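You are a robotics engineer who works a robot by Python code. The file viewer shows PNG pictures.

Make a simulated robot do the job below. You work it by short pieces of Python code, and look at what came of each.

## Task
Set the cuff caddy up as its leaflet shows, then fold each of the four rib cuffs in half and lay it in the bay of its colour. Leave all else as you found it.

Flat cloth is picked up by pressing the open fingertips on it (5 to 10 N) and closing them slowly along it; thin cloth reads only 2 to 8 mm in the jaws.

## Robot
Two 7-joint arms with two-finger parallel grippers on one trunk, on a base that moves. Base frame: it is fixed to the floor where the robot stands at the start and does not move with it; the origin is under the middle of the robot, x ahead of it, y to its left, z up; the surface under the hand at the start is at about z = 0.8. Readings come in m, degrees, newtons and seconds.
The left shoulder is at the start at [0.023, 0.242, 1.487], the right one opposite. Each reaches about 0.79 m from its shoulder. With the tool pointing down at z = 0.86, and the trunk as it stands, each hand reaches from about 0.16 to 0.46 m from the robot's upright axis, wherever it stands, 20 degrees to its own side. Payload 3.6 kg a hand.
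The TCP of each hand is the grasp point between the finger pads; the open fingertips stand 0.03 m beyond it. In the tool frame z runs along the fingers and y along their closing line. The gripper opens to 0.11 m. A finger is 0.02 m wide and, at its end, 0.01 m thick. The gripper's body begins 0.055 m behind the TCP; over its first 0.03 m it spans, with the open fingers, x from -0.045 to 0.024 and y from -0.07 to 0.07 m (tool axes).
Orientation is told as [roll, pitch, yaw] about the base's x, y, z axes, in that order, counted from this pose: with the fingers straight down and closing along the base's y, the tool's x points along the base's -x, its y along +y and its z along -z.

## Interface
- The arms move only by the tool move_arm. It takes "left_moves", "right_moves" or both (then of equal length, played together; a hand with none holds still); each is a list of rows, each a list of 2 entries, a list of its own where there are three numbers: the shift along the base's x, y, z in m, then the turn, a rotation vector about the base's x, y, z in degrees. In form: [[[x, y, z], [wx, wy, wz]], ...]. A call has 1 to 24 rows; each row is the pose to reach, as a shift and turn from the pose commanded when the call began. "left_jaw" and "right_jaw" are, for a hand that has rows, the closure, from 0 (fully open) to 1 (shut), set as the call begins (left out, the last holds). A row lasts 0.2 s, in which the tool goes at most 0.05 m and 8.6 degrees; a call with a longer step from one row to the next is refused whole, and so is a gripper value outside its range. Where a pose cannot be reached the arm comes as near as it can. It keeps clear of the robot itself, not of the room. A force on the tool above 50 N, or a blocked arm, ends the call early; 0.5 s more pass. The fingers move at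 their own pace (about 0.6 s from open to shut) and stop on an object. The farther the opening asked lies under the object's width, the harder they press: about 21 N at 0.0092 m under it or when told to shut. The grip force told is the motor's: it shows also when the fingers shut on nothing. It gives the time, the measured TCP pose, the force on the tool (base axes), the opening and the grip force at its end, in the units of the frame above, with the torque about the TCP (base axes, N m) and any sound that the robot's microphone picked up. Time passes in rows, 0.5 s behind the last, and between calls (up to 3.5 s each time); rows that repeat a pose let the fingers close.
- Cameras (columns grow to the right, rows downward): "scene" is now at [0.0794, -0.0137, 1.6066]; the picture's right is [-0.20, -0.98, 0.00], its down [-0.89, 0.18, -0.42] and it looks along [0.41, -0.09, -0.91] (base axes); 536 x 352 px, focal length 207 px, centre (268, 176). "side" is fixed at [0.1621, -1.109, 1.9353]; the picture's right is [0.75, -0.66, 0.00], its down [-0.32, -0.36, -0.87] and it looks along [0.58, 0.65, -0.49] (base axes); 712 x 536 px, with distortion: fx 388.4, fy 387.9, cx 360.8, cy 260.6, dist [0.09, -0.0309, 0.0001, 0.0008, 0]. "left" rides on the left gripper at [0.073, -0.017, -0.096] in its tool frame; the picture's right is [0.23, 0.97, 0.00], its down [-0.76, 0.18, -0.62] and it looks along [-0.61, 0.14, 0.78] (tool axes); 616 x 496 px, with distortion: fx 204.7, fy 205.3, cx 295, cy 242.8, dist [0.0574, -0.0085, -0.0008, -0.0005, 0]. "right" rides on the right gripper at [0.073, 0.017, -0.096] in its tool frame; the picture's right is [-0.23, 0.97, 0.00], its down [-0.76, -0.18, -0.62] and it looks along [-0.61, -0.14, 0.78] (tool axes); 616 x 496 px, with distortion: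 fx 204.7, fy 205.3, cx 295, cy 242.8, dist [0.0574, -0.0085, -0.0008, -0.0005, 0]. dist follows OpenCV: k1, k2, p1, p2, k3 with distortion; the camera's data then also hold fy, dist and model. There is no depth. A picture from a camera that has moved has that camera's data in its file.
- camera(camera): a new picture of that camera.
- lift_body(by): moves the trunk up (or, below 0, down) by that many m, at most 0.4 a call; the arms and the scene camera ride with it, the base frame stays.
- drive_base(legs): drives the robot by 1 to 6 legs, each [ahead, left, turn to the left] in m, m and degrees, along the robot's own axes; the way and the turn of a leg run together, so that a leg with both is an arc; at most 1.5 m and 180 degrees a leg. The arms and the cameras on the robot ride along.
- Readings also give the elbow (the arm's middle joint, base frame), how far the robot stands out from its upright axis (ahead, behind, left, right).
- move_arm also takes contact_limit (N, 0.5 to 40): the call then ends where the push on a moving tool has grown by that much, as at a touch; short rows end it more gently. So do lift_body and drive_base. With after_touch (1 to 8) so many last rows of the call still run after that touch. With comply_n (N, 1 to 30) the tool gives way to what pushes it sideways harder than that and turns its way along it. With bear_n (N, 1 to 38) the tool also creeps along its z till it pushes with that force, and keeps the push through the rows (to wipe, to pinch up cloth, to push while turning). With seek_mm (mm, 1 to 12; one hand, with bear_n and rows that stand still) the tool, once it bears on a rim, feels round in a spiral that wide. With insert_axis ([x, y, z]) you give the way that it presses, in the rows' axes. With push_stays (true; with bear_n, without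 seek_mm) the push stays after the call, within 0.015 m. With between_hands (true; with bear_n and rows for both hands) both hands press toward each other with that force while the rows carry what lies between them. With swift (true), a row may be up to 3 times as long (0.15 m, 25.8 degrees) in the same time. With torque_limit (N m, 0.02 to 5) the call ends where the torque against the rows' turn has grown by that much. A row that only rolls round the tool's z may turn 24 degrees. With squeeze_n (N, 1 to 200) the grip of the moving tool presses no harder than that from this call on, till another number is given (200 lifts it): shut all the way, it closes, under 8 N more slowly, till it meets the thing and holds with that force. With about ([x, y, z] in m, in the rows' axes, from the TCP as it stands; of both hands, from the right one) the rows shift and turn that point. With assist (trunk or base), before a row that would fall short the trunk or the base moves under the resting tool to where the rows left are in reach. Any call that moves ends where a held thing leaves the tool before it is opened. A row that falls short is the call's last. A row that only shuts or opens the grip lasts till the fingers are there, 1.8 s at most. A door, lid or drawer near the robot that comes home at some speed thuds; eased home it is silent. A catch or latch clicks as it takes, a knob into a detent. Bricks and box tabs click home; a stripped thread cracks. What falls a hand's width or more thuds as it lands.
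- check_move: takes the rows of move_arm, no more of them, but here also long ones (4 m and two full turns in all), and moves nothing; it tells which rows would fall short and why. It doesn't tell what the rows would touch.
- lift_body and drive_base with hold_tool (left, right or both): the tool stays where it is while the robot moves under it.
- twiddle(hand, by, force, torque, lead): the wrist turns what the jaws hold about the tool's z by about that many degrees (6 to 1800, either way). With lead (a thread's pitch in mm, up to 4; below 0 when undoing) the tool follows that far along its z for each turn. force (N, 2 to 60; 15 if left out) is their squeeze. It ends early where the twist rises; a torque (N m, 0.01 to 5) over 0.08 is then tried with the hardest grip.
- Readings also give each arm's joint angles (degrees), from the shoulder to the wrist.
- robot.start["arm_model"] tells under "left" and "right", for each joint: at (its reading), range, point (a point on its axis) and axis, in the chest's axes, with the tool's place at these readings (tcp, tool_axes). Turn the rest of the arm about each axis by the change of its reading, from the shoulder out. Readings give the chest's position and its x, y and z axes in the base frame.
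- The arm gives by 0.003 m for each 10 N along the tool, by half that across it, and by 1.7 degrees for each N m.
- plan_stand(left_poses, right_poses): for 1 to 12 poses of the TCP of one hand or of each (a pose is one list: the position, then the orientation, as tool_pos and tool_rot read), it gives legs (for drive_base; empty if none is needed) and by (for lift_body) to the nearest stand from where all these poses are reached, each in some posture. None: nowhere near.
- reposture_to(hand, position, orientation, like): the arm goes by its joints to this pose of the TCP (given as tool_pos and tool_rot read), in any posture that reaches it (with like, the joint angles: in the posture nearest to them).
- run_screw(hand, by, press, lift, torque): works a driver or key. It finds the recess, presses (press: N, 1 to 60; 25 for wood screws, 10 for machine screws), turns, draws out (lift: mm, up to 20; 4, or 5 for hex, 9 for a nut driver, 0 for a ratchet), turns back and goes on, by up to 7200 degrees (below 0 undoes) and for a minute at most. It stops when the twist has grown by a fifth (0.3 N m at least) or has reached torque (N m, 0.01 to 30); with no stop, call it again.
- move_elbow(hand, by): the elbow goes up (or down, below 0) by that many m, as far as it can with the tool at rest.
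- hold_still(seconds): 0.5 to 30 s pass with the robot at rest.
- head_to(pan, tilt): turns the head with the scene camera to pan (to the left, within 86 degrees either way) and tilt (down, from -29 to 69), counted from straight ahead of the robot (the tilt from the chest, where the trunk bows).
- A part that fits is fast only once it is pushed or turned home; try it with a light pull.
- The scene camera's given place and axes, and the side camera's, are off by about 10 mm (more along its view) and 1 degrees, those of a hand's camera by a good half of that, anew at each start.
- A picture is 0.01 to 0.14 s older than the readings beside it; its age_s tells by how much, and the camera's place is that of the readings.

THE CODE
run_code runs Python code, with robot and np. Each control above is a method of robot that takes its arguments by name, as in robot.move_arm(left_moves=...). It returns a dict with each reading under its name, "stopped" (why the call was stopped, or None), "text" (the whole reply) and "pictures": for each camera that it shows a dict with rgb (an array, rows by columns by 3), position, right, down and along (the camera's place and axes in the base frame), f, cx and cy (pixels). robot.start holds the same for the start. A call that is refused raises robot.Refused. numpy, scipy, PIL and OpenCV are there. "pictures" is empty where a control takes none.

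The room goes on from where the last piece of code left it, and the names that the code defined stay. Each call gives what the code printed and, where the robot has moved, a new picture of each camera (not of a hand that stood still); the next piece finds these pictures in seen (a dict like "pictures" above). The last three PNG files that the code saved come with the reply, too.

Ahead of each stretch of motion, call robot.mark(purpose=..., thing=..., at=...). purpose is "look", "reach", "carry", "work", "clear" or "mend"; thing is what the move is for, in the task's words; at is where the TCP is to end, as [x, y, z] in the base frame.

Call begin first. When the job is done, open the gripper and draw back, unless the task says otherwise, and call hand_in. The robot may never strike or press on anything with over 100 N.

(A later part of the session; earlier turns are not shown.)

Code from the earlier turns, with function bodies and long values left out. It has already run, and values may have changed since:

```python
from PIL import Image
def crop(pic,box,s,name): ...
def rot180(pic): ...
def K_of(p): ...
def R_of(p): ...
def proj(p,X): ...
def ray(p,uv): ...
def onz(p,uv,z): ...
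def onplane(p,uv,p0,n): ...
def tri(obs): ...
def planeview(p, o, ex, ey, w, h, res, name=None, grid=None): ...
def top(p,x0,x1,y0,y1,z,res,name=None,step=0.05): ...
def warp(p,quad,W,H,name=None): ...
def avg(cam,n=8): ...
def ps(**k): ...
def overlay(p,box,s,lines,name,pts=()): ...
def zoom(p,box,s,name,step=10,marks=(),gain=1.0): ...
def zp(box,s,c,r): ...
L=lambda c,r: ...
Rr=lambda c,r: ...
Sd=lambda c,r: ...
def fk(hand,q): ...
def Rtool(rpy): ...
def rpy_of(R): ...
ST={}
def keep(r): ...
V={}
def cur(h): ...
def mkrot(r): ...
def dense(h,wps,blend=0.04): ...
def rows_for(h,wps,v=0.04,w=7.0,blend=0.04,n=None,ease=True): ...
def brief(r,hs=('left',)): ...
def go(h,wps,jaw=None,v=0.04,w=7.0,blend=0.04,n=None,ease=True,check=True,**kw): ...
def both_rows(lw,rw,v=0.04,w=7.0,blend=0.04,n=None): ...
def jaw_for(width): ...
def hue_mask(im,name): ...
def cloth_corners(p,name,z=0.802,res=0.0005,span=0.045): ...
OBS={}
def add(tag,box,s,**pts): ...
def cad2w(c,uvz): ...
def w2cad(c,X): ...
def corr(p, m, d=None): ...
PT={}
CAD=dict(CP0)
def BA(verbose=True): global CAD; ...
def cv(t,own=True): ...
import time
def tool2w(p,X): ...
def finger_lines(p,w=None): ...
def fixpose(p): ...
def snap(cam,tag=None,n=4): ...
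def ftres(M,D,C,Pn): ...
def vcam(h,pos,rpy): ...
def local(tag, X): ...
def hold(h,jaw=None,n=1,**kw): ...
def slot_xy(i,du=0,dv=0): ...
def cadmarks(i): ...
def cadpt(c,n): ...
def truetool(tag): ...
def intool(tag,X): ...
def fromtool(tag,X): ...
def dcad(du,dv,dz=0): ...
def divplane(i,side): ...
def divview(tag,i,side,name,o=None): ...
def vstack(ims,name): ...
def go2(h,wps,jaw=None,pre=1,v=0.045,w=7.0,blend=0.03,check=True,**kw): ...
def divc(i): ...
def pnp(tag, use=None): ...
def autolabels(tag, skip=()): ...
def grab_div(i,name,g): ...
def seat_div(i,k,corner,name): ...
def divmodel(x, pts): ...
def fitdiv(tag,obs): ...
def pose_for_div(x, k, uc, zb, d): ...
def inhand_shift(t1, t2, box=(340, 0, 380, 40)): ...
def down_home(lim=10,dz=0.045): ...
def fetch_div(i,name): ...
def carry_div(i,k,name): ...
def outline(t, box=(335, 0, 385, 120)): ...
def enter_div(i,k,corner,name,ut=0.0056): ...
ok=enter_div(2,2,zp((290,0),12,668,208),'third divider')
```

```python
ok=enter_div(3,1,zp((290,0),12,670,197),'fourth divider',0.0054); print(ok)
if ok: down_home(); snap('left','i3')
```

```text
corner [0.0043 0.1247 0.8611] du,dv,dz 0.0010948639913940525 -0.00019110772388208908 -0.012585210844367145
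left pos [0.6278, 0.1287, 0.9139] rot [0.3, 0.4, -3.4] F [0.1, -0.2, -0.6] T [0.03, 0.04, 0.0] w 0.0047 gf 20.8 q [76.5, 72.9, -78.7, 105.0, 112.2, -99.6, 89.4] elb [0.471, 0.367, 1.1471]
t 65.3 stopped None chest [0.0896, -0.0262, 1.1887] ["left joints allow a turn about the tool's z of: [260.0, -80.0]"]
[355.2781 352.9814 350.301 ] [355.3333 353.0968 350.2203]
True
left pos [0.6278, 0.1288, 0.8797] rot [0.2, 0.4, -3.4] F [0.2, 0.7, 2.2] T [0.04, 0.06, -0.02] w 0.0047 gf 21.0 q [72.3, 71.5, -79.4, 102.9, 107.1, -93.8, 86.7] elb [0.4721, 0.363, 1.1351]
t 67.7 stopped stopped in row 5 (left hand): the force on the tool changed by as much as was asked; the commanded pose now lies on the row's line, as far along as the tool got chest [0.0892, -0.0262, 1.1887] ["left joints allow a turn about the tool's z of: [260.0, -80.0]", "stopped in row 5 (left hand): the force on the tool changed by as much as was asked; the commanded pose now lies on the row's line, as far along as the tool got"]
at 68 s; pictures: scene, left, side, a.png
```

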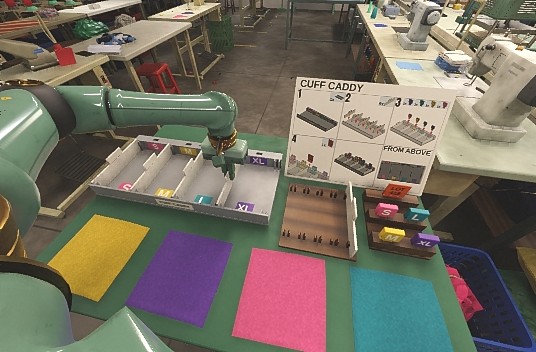

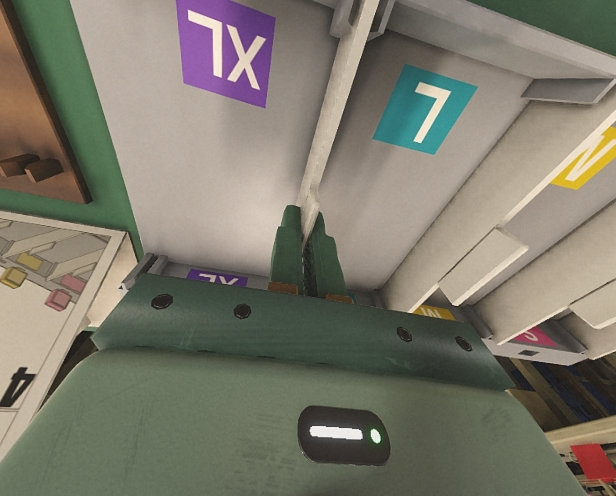

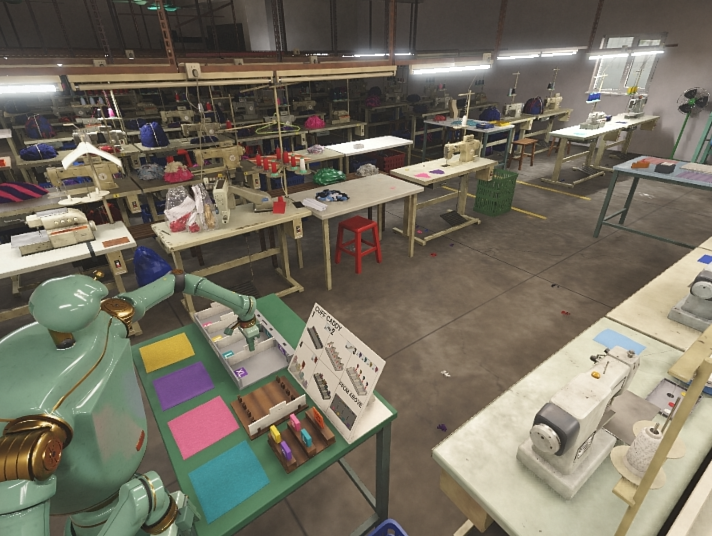

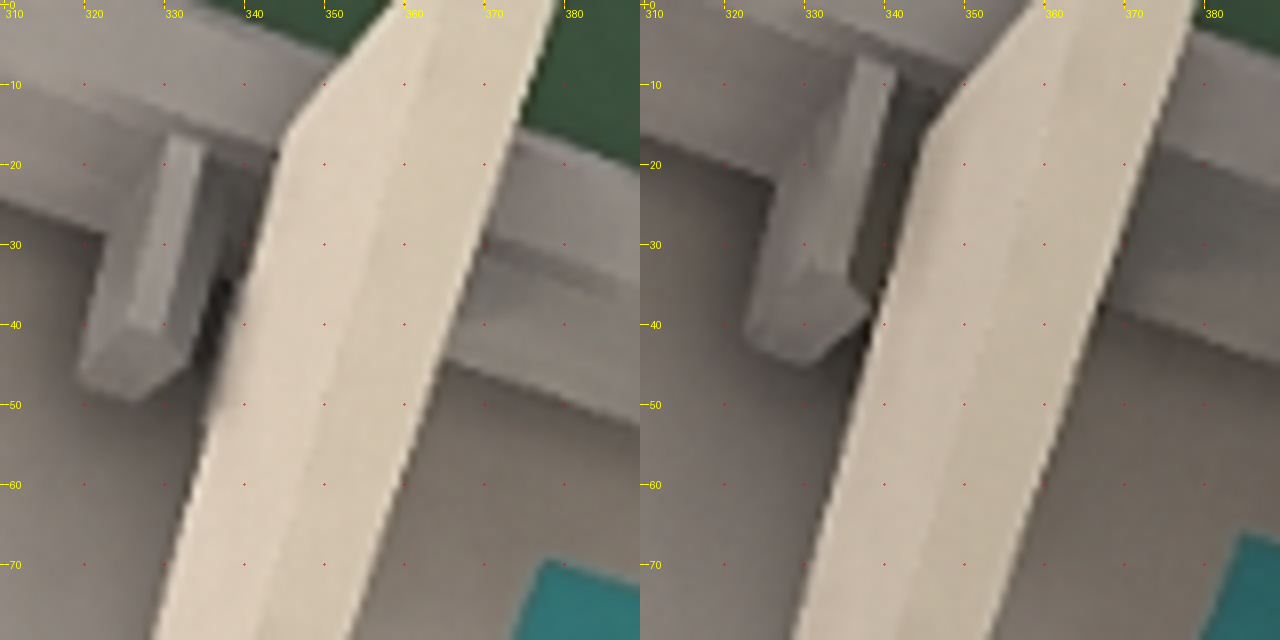

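```python
fetch_div(4,'fifth divider'); carry_div(4,0,'fifth divider')
```

```text
left pos [0.5496, -0.217, 0.8769] rot [0.1, 0.1, -3.8] F [0.0, -0.3, 0.4] T [0.05, 0.01, 0.0] w 0.0276 gf 0.0 q [81.5, 14.7, -85.3, 72.2, 106.6, -103.1, 116.1] elb [0.5101, 0.0681, 1.0989]
t 71.1 stopped None chest [0.0895, -0.0263, 1.1887] ["left joints allow a turn about the tool's z of: [290.0, -60.0]"]
target [np.float64(0.5498791672230376), np.float64(-0.2173318450755754), 0.8777]
left pos [0.55, -0.2174, 0.8774] rot [0.1, 0.1, -3.8] F [0.0, -0.2, 0.2] T [0.01, -0.02, 0.0] w 0.0047 gf 21.0 q [81.6, 14.7, -85.3, 72.1, 106.7, -103.2, 116.0] elb [0.5101, 0.0681, 1.0989]
t 71.7 stopped None chest [0.0894, -0.0264, 1.1887] ['left_mean force: [-0.03, -0.2, 0.3]', 'right_mean force: [0.1, -0.01, 0.26]', "left joints allow a turn about the tool's z of: [290.0, -60.0]"]
[ 0.5499 -0.2173  0.8773] [ 0.0621  0.049  -3.8187] divider centre [ 0.5499 -0.2168  0.8549]
left pos [0.6181, 0.003, 0.9274] rot [-0.1, -0.2, -3.5] F [0.3, -0.1, -0.4] T [0.01, 0.06, -0.01] w 0.0047 gf 20.9 q [81.7, 54.0, -79.9, 100.3, 113.6, -106.9, 106.4] elb [0.519, 0.2763, 1.1311]
t 73.9 stopped None chest [0.0896, -0.0265, 1.1884] ["left joints allow a turn about the tool's z of: [300.0, -70.0]"]
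[0.6179 0.0031 0.9271] [-0.1109 -0.2033 -3.5208]
['fn0R', 'fn0L', 'fl0L', 'fl0R', 'fl1L', 'wl2TL', 'wl3TL']
h4 d [-0.2 -0.   1.6] [-0.3   0.22 -0.12] rms 0.37 7
at 74 s; pictures: scene, left, side, a.png, b.png
```

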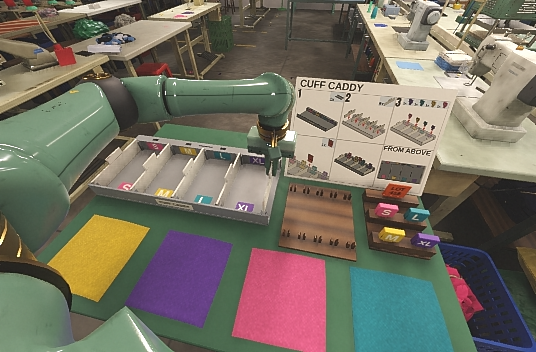

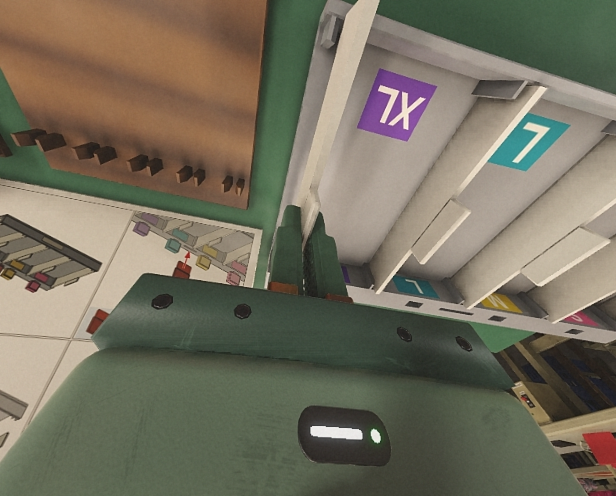

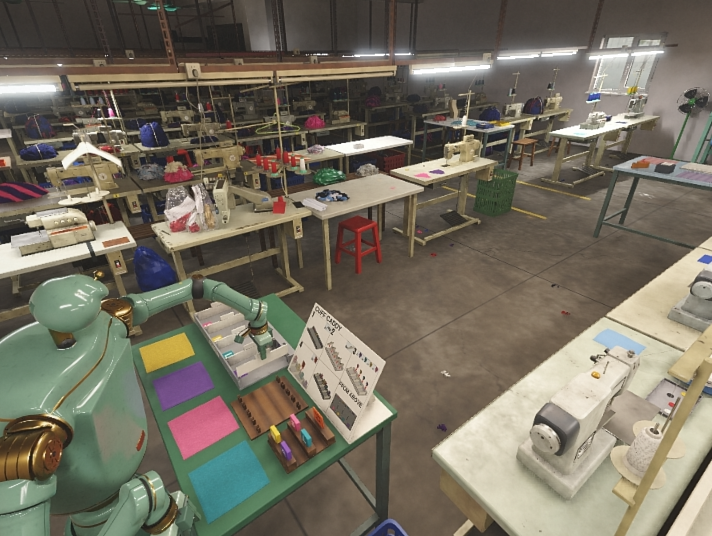

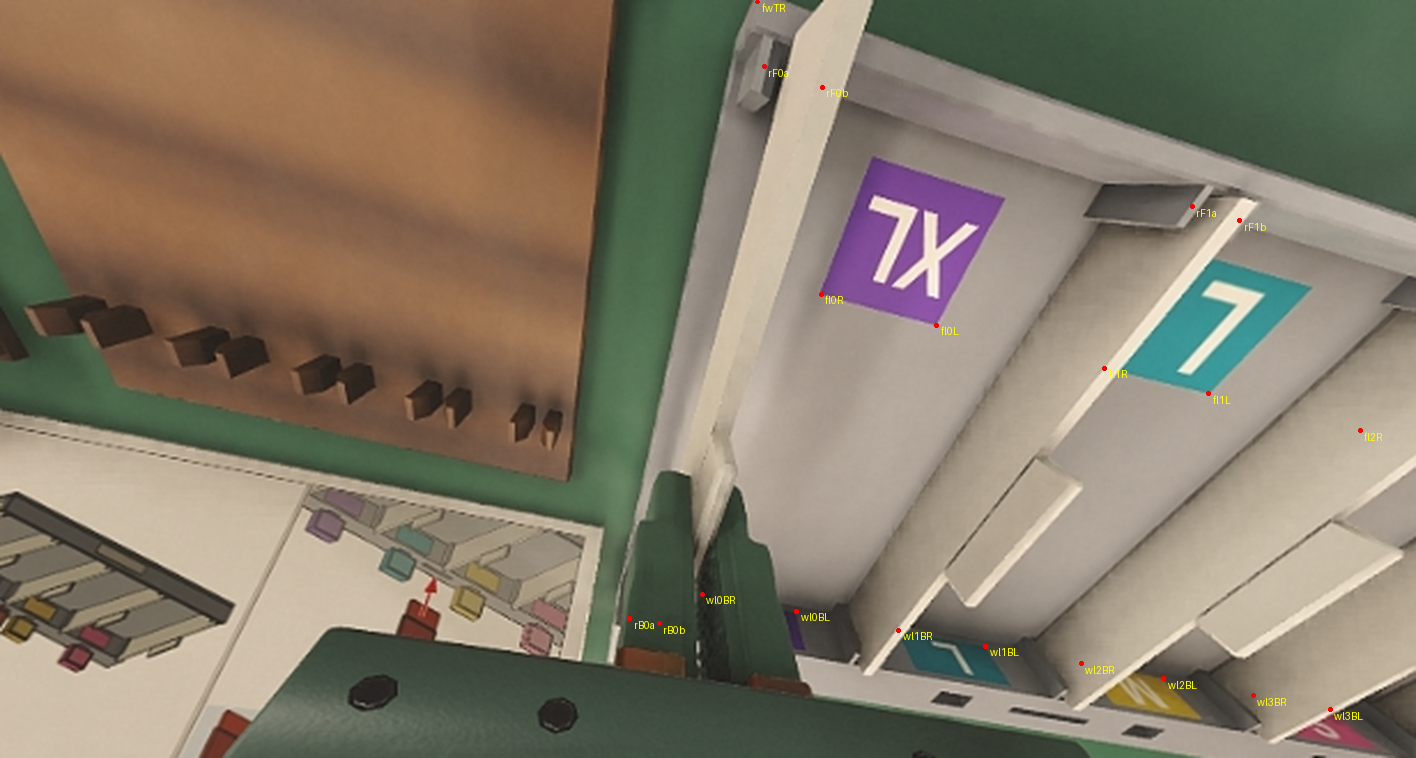

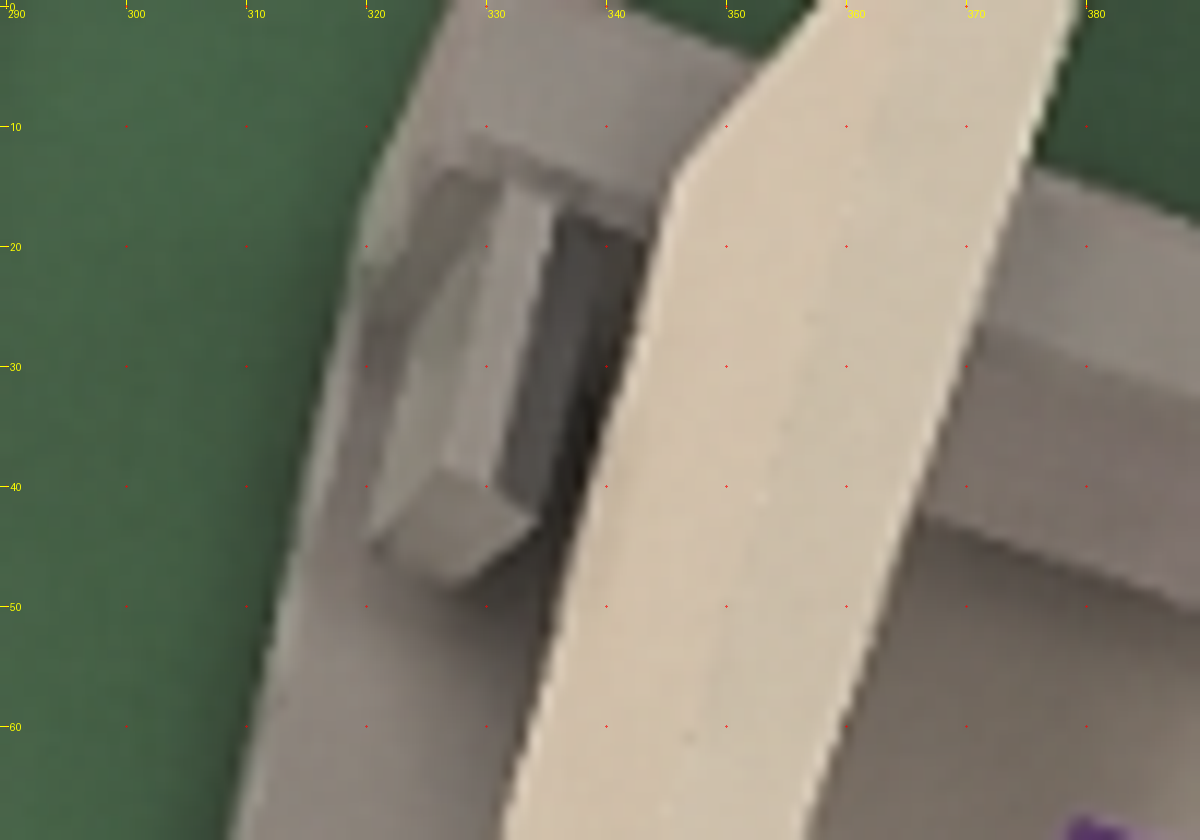

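```python
ok=enter_div(4,0,zp((290,0),12,678,172),'fifth divider',0.0053); print(ok)
if ok: down_home(); snap('left','i4')
zoom(V['g4'],(0,0,300,320),4.2,'b.png',step=20)
zoom(V['r2'],(255,200,375,310),11,'c.png')
```

```text
corner [ 0.0041 -0.003   0.8618] du,dv,dz 0.0012408224878811581 0.0009334433735438103 -0.01326685343836731
left pos [0.6188, 0.0039, 0.9136] rot [-0.1, -0.2, -3.4] F [0.1, -0.3, -0.6] T [0.04, 0.03, -0.01] w 0.0047 gf 21.0 q [79.9, 53.7, -79.9, 99.5, 111.5, -105.0, 105.1] elb [0.5172, 0.275, 1.125]
t 74.9 stopped None chest [0.0894, -0.0261, 1.1885] ["left joints allow a turn about the tool's z of: [300.0, -70.0]"]
[354.42   352.1707 349.4574] [354.5506 352.2247 349.5155]
True
left pos [0.6187, 0.0038, 0.8806] rot [-0.2, -0.2, -3.4] F [0.1, -0.5, 2.4] T [-0.02, 0.0, -0.01] w 0.0047 gf 21.0 q [75.9, 52.6, -80.0, 97.4, 106.5, -100.5, 102.2] elb [0.5151, 0.2729, 1.1091]
t 77.3 stopped stopped in row 5 (left hand): the force on the tool changed by as much as was asked; the commanded pose now lies on the row's line, as far along as the tool got chest [0.089, -0.026, 1.1884] ["left joints allow a turn about the tool's z of: [280.0, -70.0]", "stopped in row 5 (left hand): the force on the tool changed by as much as was asked; the commanded pose now lies on the row's line, as far along as the tool got"]
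at 77 s; pictures: scene, left, side, a.png, b.png, c.png
```

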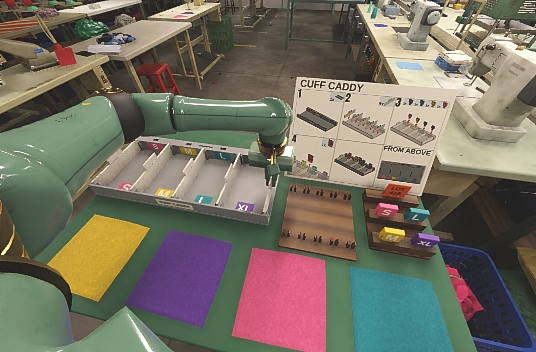

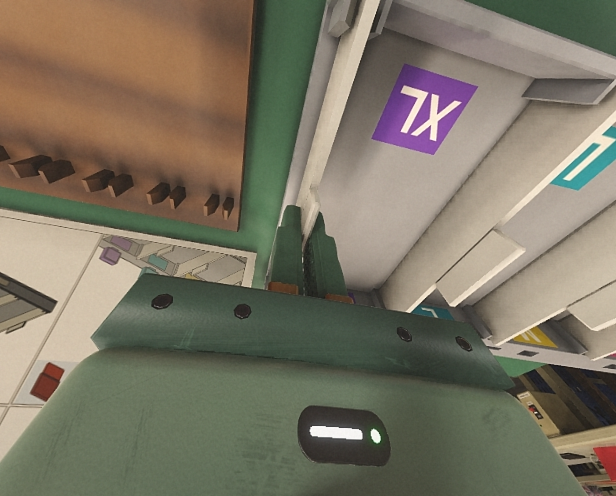

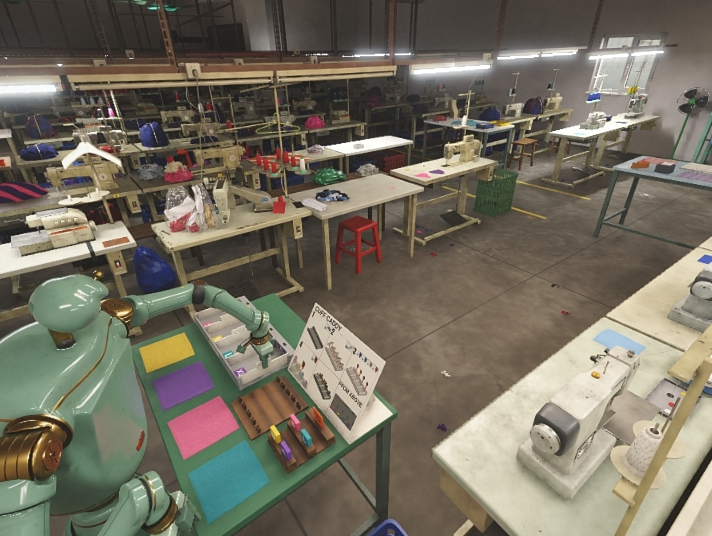

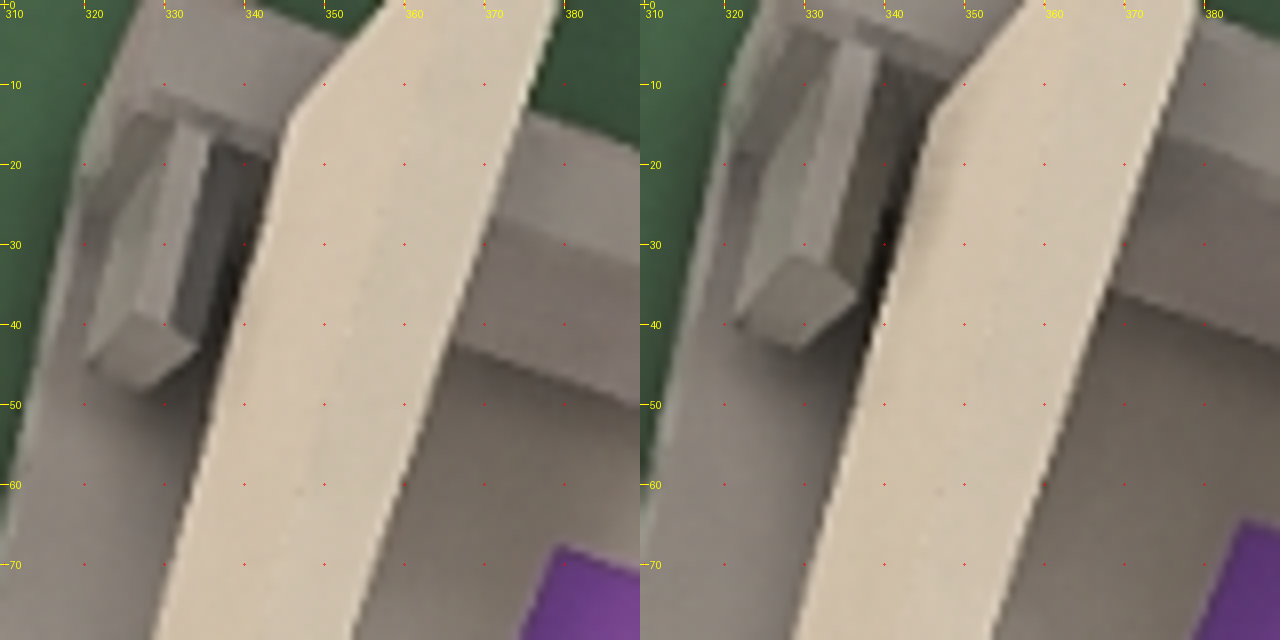

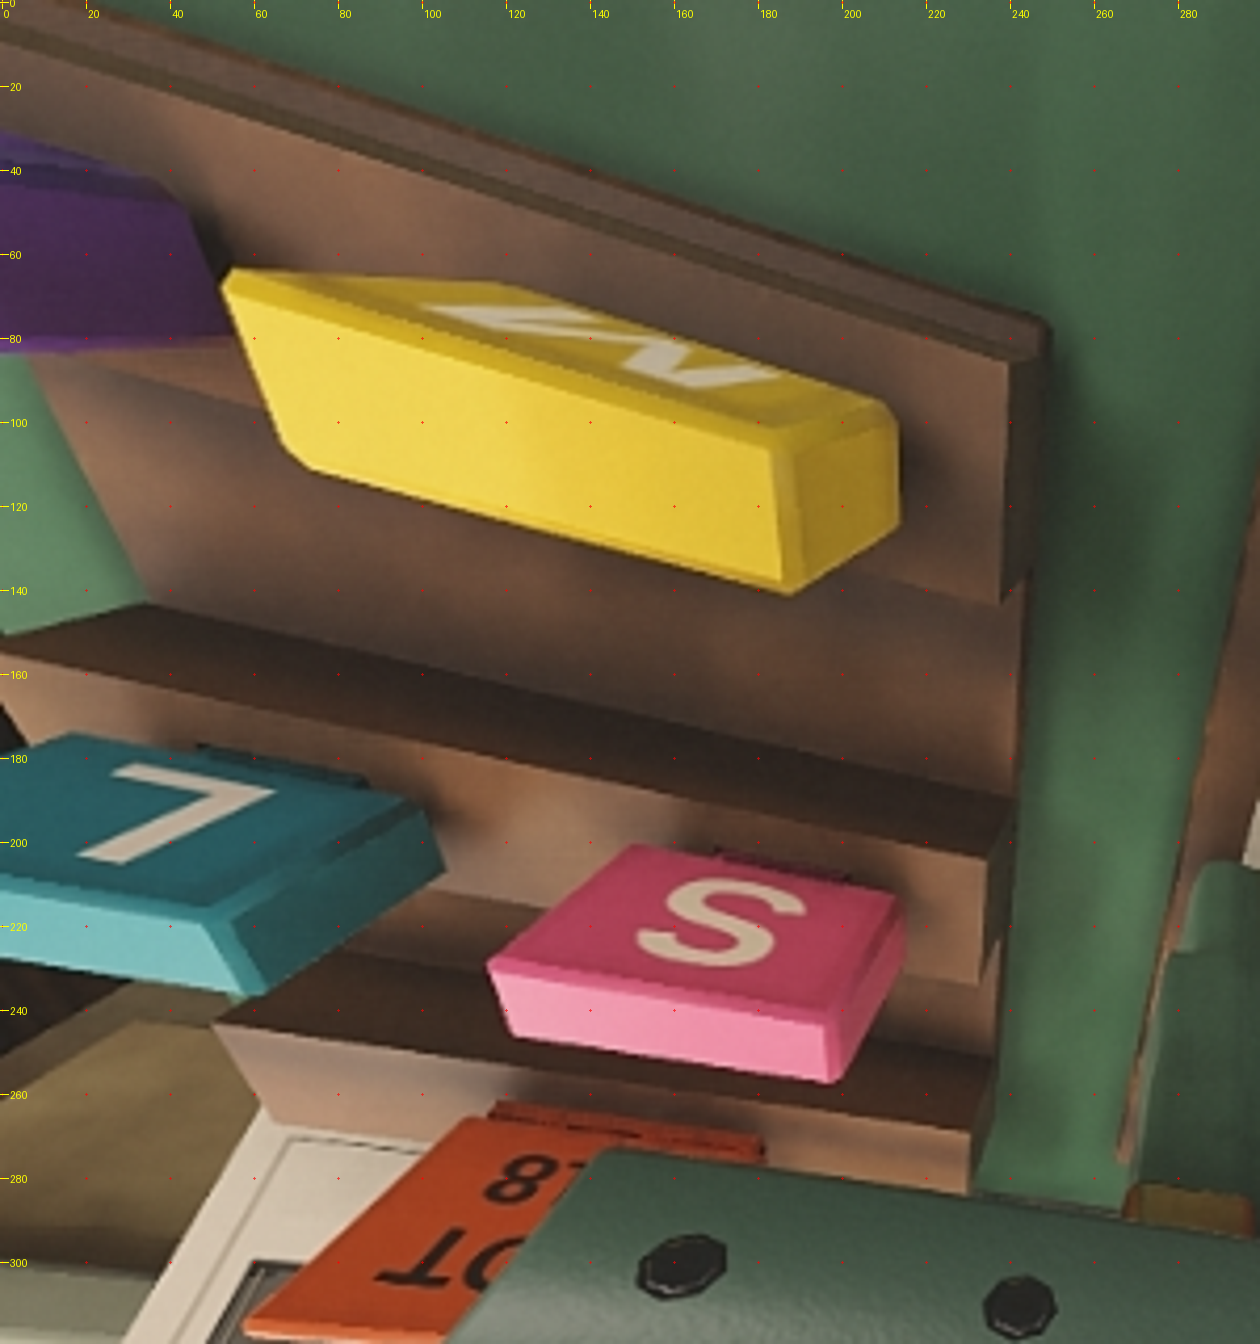

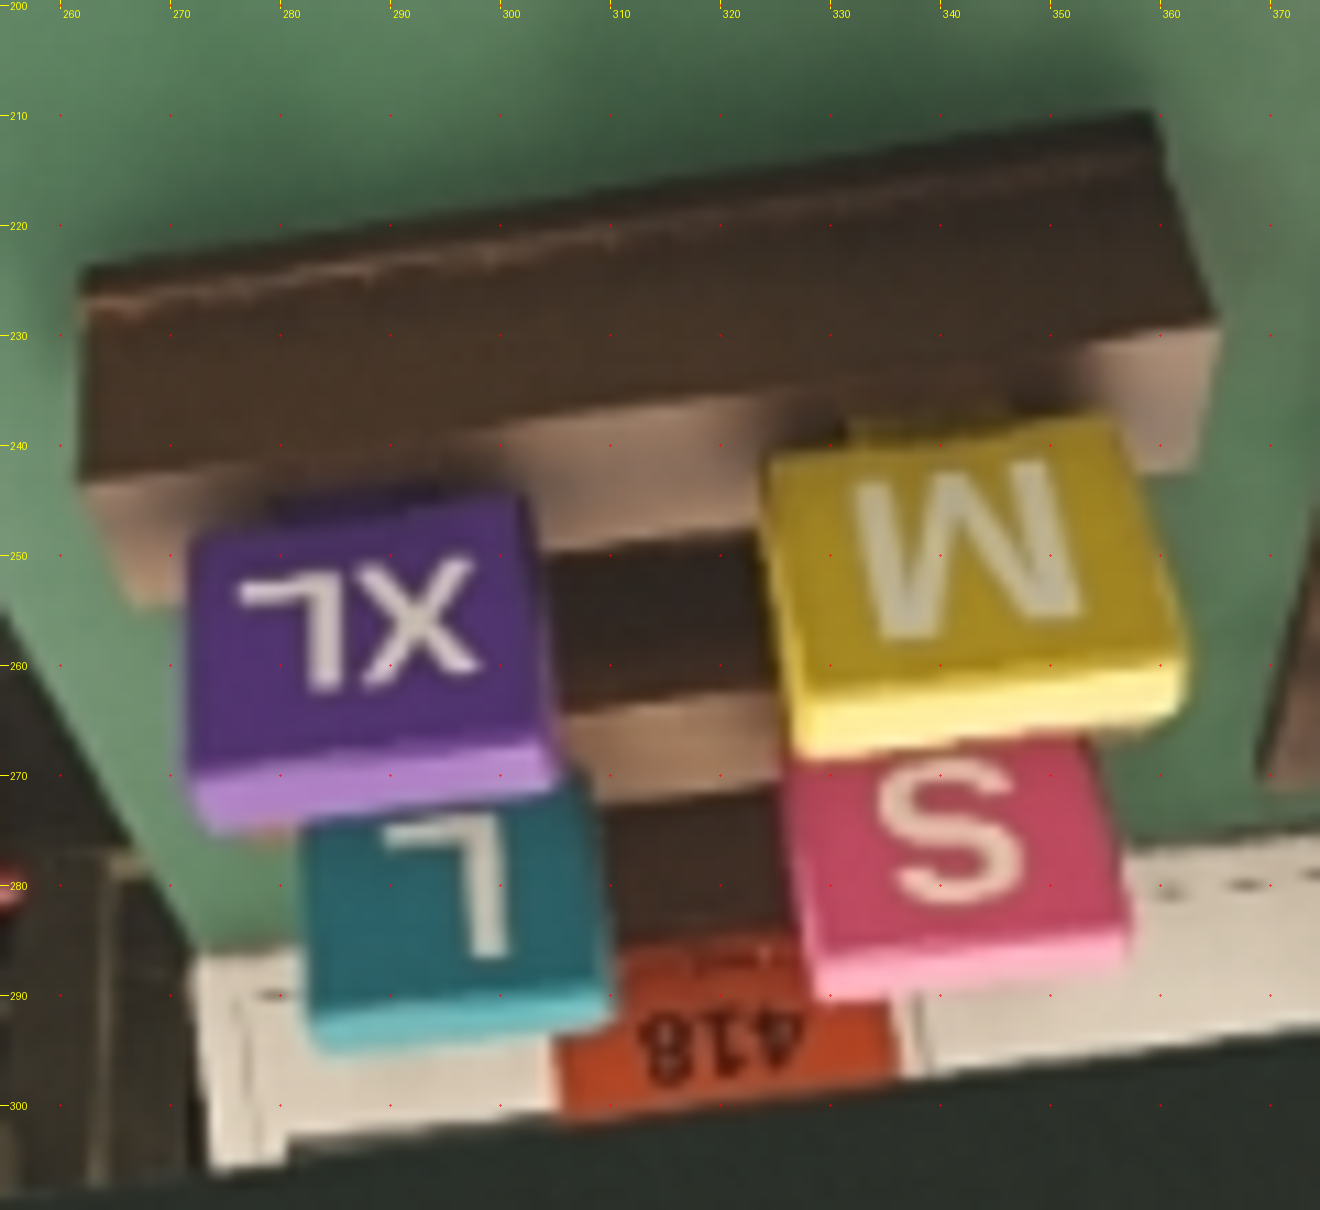

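```python
zoom(V['g3'],(0,0,240,320),4.2,'a.png',step=20)
zoom(V['left0'],(0,110,120,250),9,'b.png')
zoom(V['r1'],(255,110,335,205),13,'c.png')
```

```text
at 77 s; pictures: a.png, b.png, c.png
```

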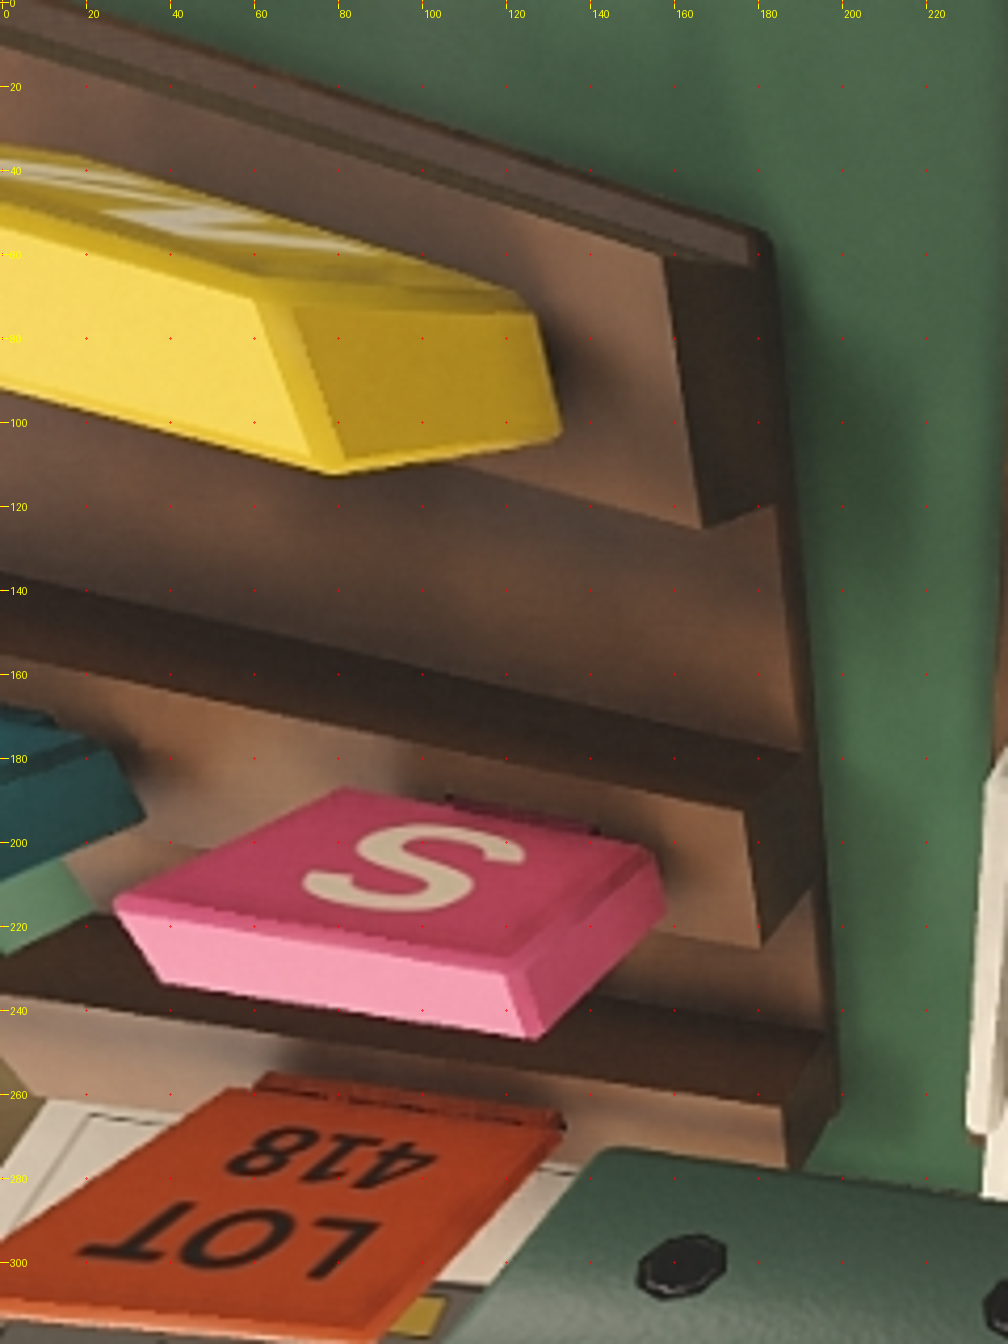

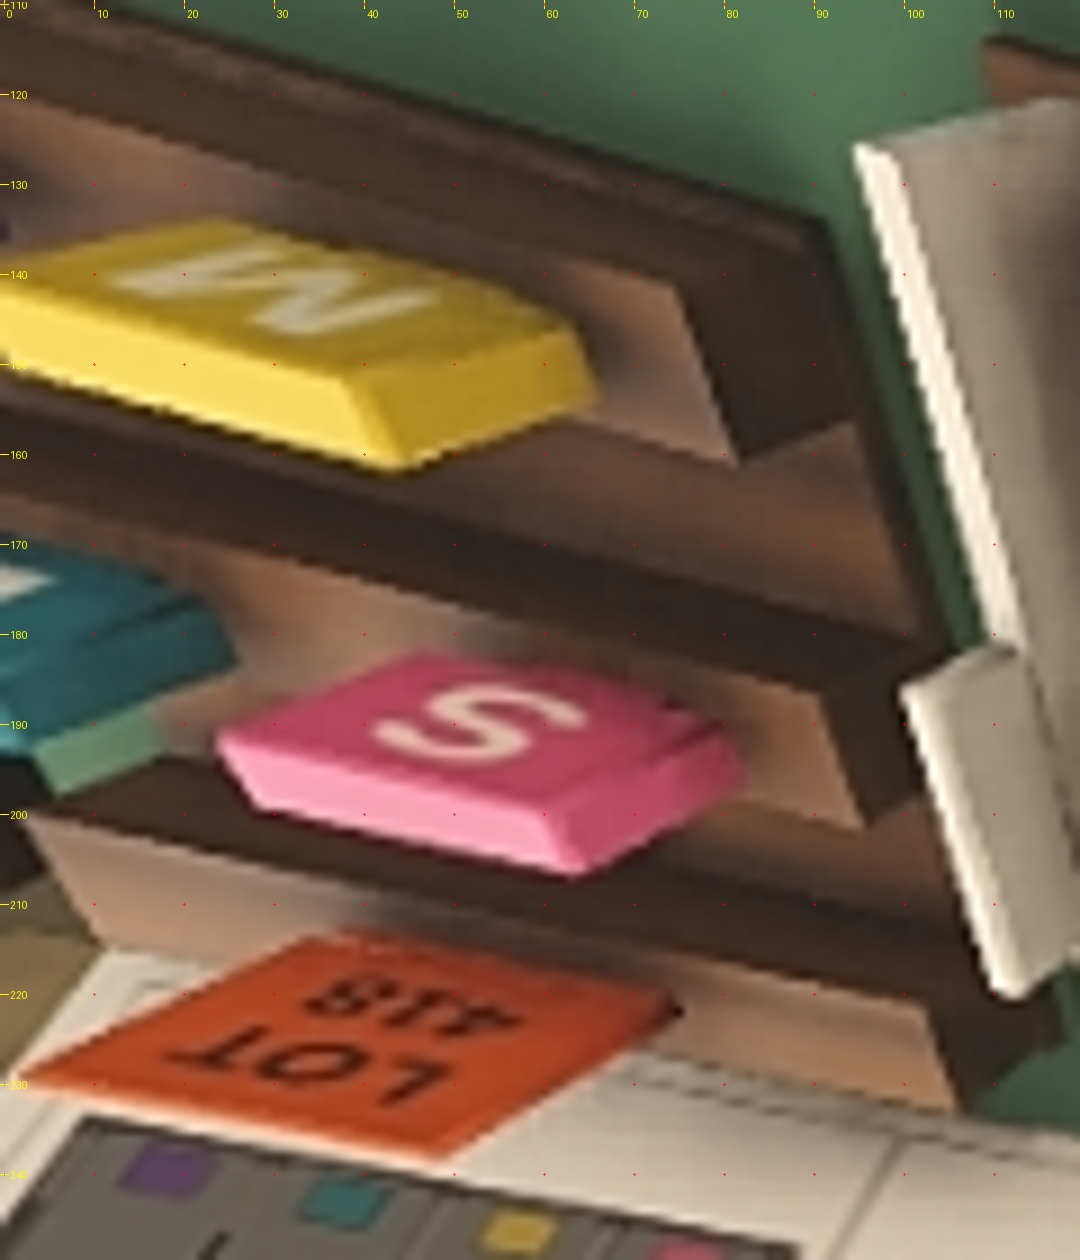

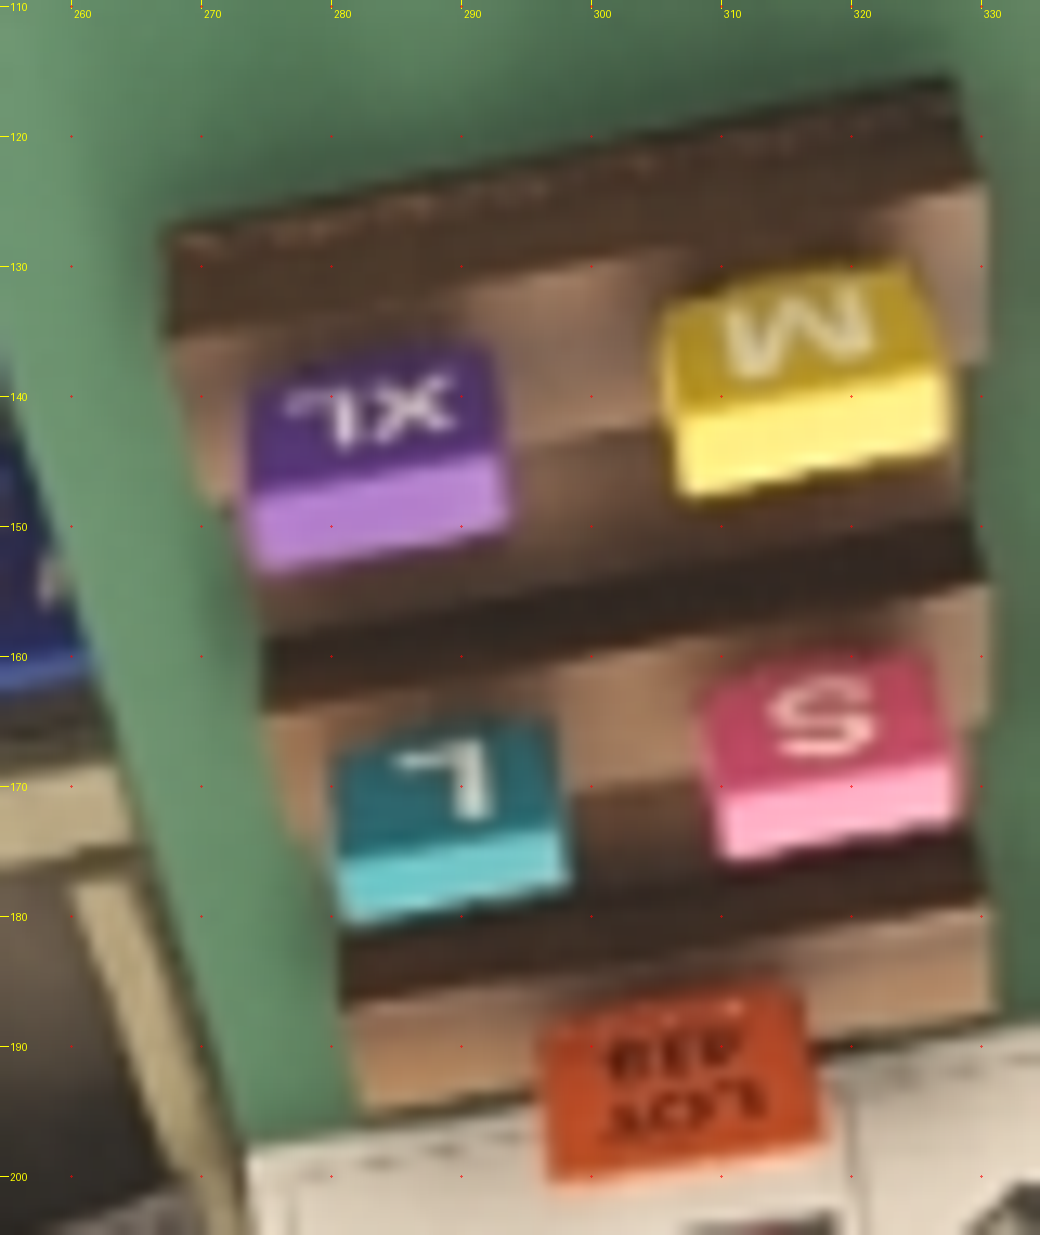

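```python
add('g4',(0,0),4.2,M_fR=(225,288),M_fL=(770,452),M_bL=(781,579),M_bR=(284,447),S_fR=(490,967),S_fL=(824,1021),S_bL=(833,1080),S_bR=(514,1035),L_fL=(204,921),L_bL=(249,994),S_uR=(636,845),S_uL=(895,896),b0f=(1009,363),b0b=(1000,604),b1f=(985,858),b1b=(977,984),b2f=(972,1131),b2b=(968,1194),b2r=(215,1023),C_tR=(244,1330),C_uR=(465,1118))
add('g3',(0,0),4.2,M_fL=(254,301),M_bL=(321,461),S_fR=(117,910),S_fL=(502,974),S_bL=(529,1037),S_bR=(163,981),S_uR=(343,788),S_uL=(643,846),b0f=(663,256),b0b=(701,528),b1f=(742,811),b1b=(761,947),b2f=(781,1106),b2b=(789,1168),C_uR=(228,1089),C_tL=(372,1338))
add('left0',(0,110),9,M_fL=(343,380),M_bL=(389,468),S_fR=(217,740),S_fL=(545,815),S_bL=(577,874),S_bR=(258,806),b0f=(675,288),b0b=(739,465),b1f=(817,697),b1b=(865,828),b2f=(920,1008),b2b=(958,1113),b2r=(20,815),C_tR=(10,1078),C_tL=(442,1158))
add('r1',(255,110),13,M_fR=(678,417),M_fL=(940,370),M_bL=(947,446),M_bR=(684,497),X_fR=(250,496),X_fL=(497,452),X_bL=(508,525),X_bR=(262,574),S_fR=(716,796),S_fL=(950,760),S_bL=(953,820),S_bR=(724,860),L_fR=(338,862),L_fL=(558,828),L_bL=(568,884),L_bR=(347,922),C_tR=(548,1184),C_tL=(827,1141),b0f=(985,184),b1f=(988,582),b2f=(990,905))
add('r2',(255,200),11,M_fR=(793,700),M_fL=(1180,655),M_bL=(1176,712),M_bR=(803,757),X_fR=(192,778),X_fL=(540,739),X_bL=(553,784),X_bR=(212,830),S_fR=(815,962),S_fL=(1126,929),S_bR=(822,1001),S_bL=(1125,962),L_fR=(311,1016),L_fL=(606,986),L_bL=(608,1018),L_bR=(322,1053),b0f=(1218,326),b0b=(1194,470))
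add('l15',(100,0),4,dn1=(992,92),hn4=(93,483),hn3=(374,563),hf4=(174,828),hf3=(395,871),df4=(273,1032),df3=(433,1056),b1b=(33,706),b1f=(2,577),b2f=(89,864),b2b=(116,949))
add('l3',(60,20),5,b1b=(66,729),b1f=(31,613),b2f=(116,882),b2b=(141,966))
for t in ('g3','g4','l15'): autolabels(t)
for t in ('h1b','h1c','i1'): OBS.pop(t,None)
t0=time.time(); BA(); print(time.time()-t0)
for n in sorted(PT):
    if '_' in n or n[0]=='b': print(n,PT[n],w2cad(CAD,PT[n]))
```

```text
left [-3.7 -4.3 -2.7] [-0.11 -0.28  0.11]
right [ 0.2 -2.1  8.7] [0.17 0.02 0.16]
scene [18.1 -3.6 36.1] [ 0.26  0.13 -0.07]
side [ -5.8   2.1 -13.1] [-0.54  0.33 -0.31]
left0 rms 0.33 [-1.4 -0.1 -1. ] [ 0.18 -0.27 -0.53] {'b2b': [0.3, -1.1]}
l1 rms 0.14 [ 0.2  0.1 -0. ] [0.07 0.04 0.1 ] {}
l2 rms 0.18 [ 0.9 -0.7 -0.1] [-0.04  0.1   0.17] {}
l3 rms 0.31 [-0.1 -0.7 -0.7] [-0.03  0.12  0.11] {'b2b': [0.5, -1.5]}
right0 rms 0.22 [ 1.1 -1.5  1.2] [ 0.31 -0.06 -0.13] {}
r1 rms 0.23 [-0.6 -1.   3.8] [-0.11  0.19 -0.1 ] {}
r2 rms 0.22 [-0.8 -1.9  2.5] [-0.05 -0.17 -0.13] {}
scene0 rms 0.13 [0.  0.  0.2] [ 0.   -0.01  0.01] {}
s1 rms 0.16 [-0.1  0.3  0.8] [ 0.01 -0.01  0.  ] {}
s2 rms 0.22 [-0.1  0.5 -0.6] [ 0.01 -0.08 -0.03] {}
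s3 rms 0.41 [ 0.8 -0.9 -0.5] [-0.06  0.1  -0.01] {'fwTL': [-1.2, 0.4]}
d2 rms 0.12 [-0.  0.  0.] [ 0. -0. -0.] {}
d3 rms 0.14 [ 0. -0. -0.] [-0.  0.  0.] {}
l4 rms 0.29 [ 0.  -0.1 -0.7] [0.07 0.14 0.04] {}
l6 rms 0.27 [-0.1  0.2 -0.9] [ 0.12  0.03 -0.  ] {}
l7 rms 0.25 [-0.3 -0.2  1.2] [ 0.08 -0.09  0.1 ] {}
l9 rms 0.33 [-0.3  0.5  1.5] [0.   0.04 0.04] {}
h1 rms 0.32 [-0.1  0.1  0.8] [-0.07 -0.16  0.04] {'wl1TR': [-1.2, 0.3]}
h2 rms 0.34 [ 0.3 -0.2  1. ] [-0.13  0.07 -0.  ] {}
h3 rms 0.35 [-0.2  0.1  0.3] [-0.13  0.06 -0.06] {}
h4 rms 0.26 [-0.3 -0.2  0.8] [-0.15  0.18 -0.08] {}
g4 rms 0.36 [ 0.6  0.8 -1.1] [-0.06 -0.11 -0.18] {'b2b': [-1.2, 1.2]}
g3 rms 0.51 [ 0.4  0.8 -1.4] [ 0.02 -0.21 -0.06] {'b2b': [-0.0, 2.7]}
l15 rms 0.41 [ 0.2  0.4 -0.7] [0.05 0.03 0.01] {'b1f': [-1.2, -0.1], 'fl1R': [-1.1, 0.2]}
{'ox': 0.5089, 'oy': 0.0104, 'yaw': -3.7316, 'zt': 0.8516, 'zf': 0.8133, 'p': 0.1269, 'e': 0.0128, 'tw': 0.0047, 'ub': 0.2149, 'Wr': 0.0292, 'hg': 0.0078, 'rl': 0.0093, 'zr': 0.8528, 'lw': 0.0248, 'ul': 0.0548, 'lw2': 0.0299, 'zwb': 0.8188, 'zwt': 0.8487, 'us': 0.2295, 'sl': 0.0256, 'zt2': 0.853, 'zc': 0.8028, 'un': 0.0151}
28.019243955612183
C_tL [ 0.6303 -0.3132  0.8878] [ 0.1423 -0.315   0.8878]
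C_tR [ 0.6253 -0.369   0.8895] [ 0.1409 -0.371   0.8895]
C_uR [ 0.6298 -0.3722  0.8386] [ 0.1455 -0.3739  0.8386]
L_bL [ 0.5669 -0.3533  0.8747] [ 0.0816 -0.3591  0.8747]
L_bR [ 0.5649 -0.3954  0.8742] [ 0.0824 -0.4013  0.8742]
L_fL [ 0.5548 -0.3519  0.8753] [ 0.0694 -0.3585  0.8753]
L_fR [ 0.552  -0.3935  0.8741] [ 0.0694 -0.4002  0.8741]
M_bL [ 0.5016 -0.2764  0.8741] [ 0.0114 -0.2867  0.8741]
M_bR [ 0.4986 -0.3185  0.8744] [ 0.0112 -0.3288  0.8744]
M_fL [ 0.4903 -0.2757  0.8746] [ 0.0001 -0.2867  0.8746]
M_fR [ 0.4875 -0.3183  0.8732] [ 0.0001 -0.3294  0.8732]
S_bL [ 0.5711 -0.2806  0.8748] [ 0.0811 -0.2863  0.8748]
S_bR [ 0.5691 -0.3228  0.8745] [ 0.0818 -0.3286  0.8745]
S_fL [ 0.5598 -0.2804  0.8748] [ 0.0698 -0.2869  0.8748]
S_fR [ 0.558  -0.3226  0.8739] [ 0.0707 -0.3291  0.8739]
S_uL [ 0.5594 -0.2811  0.8394] [ 0.0695 -0.2876  0.8394]
S_uR [ 0.5555 -0.3203  0.8417] [ 0.0681 -0.3269  0.8417]
X_bL [ 0.4976 -0.3484  0.8736] [ 0.0121 -0.3588  0.8736]
X_bR [ 0.4957 -0.3905  0.8736] [ 0.013  -0.4009  0.8736]
X_fL [ 0.4847 -0.3476  0.8747] [-0.0008 -0.3587  0.8747]
X_fR [ 0.4823 -0.3887  0.8739] [-0.0005 -0.3999  0.8739]
b0b [ 0.5102 -0.2634  0.8353] [ 0.0192 -0.2731  0.8353]
b0f [ 0.4826 -0.2617  0.8345] [-0.0085 -0.2732  0.8345]
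b1b [ 0.5797 -0.2683  0.8353] [ 0.0888 -0.2735  0.8353]
b1f [ 0.553  -0.267   0.8335] [ 0.0621 -0.2739  0.8335]
b2b [ 0.6495 -0.2743  0.8321] [ 0.1589 -0.2749  0.8321]
b2f [ 0.6217 -0.2709  0.8351] [ 0.1309 -0.2733  0.8351]
b2r [ 0.6149 -0.4127  0.8335] [ 0.1334 -0.4153  0.8335]
at 77 s; pictures: none, as the robot has not moved
```

```python
LEAN=22.0
TROT=[0,-LEAN,-3.7]
TAB={'S':(0.0758,-0.3078),'M':(0.0057,-0.3079),'X':(0.0060,-0.3798),'L':(0.0757,-0.3798)}
def tab_tcp(u,v,ztop): return cad2w(CAD,[u-0.016*np.tan(np.radians(LEAN)),v,ztop+0.0005])
g=tab_tcp(*TAB['S'],0.8743)+[-0.0005,-0.0008,0.001]; print(g)
sk=tab_tcp(CAD['us'],3.5*CAD['p'],0.889)
p0,_=cur('left')
print(robot.check_move(left_moves=rows_for('left',[(g+[0,0,0.06],TROT),(g,None),(g+[0,0,0.07],None),(sk+[0,0,0.06],None),(sk-[0,0,0.01],None)],n=24))['text'])
robot.mark(purpose='reach',thing='pink S tab',at=g.tolist())
go2('left',[([p0[0],p0[1],0.945],None),(g+[-0.012,0,0.062],TROT),(g+[-0.012,0,0.042],None)],jaw=jaw_for(0.058),blend=0.02)
snap('left','tS0'); print(V['tS0']['tp'],V['tS0']['tr'])
p=cv('tS0',False)
overlay(p,(130,60,470,330),4,[(l,'red') for l in finger_lines(p)],'a.png',[(PT[n],n) for n in PT if '_' in n or n[0]=='b'])
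```

```text
[ 0.5575 -0.3021  0.8758]
every row is in reach
left pos [0.5454, -0.3018, 0.9177] rot [0.4, -21.7, -3.8] F [0.2, -0.2, -0.1] T [0.01, 0.03, -0.01] w 0.0583 gf 0.1 q [86.6, -0.9, -89.3, 63.9, 90.5, -105.2, 126.4] elb [0.4738, -0.01, 1.122]
t 80.4 stopped None chest [0.0892, -0.0261, 1.1885] ["left joints allow a turn about the tool's z of: [290.0, -40.0]"]
[ 0.5462 -0.302   0.9173] [  0.3751 -21.6796  -3.7888]
at 80 s; pictures: scene, left, side, a.png
```

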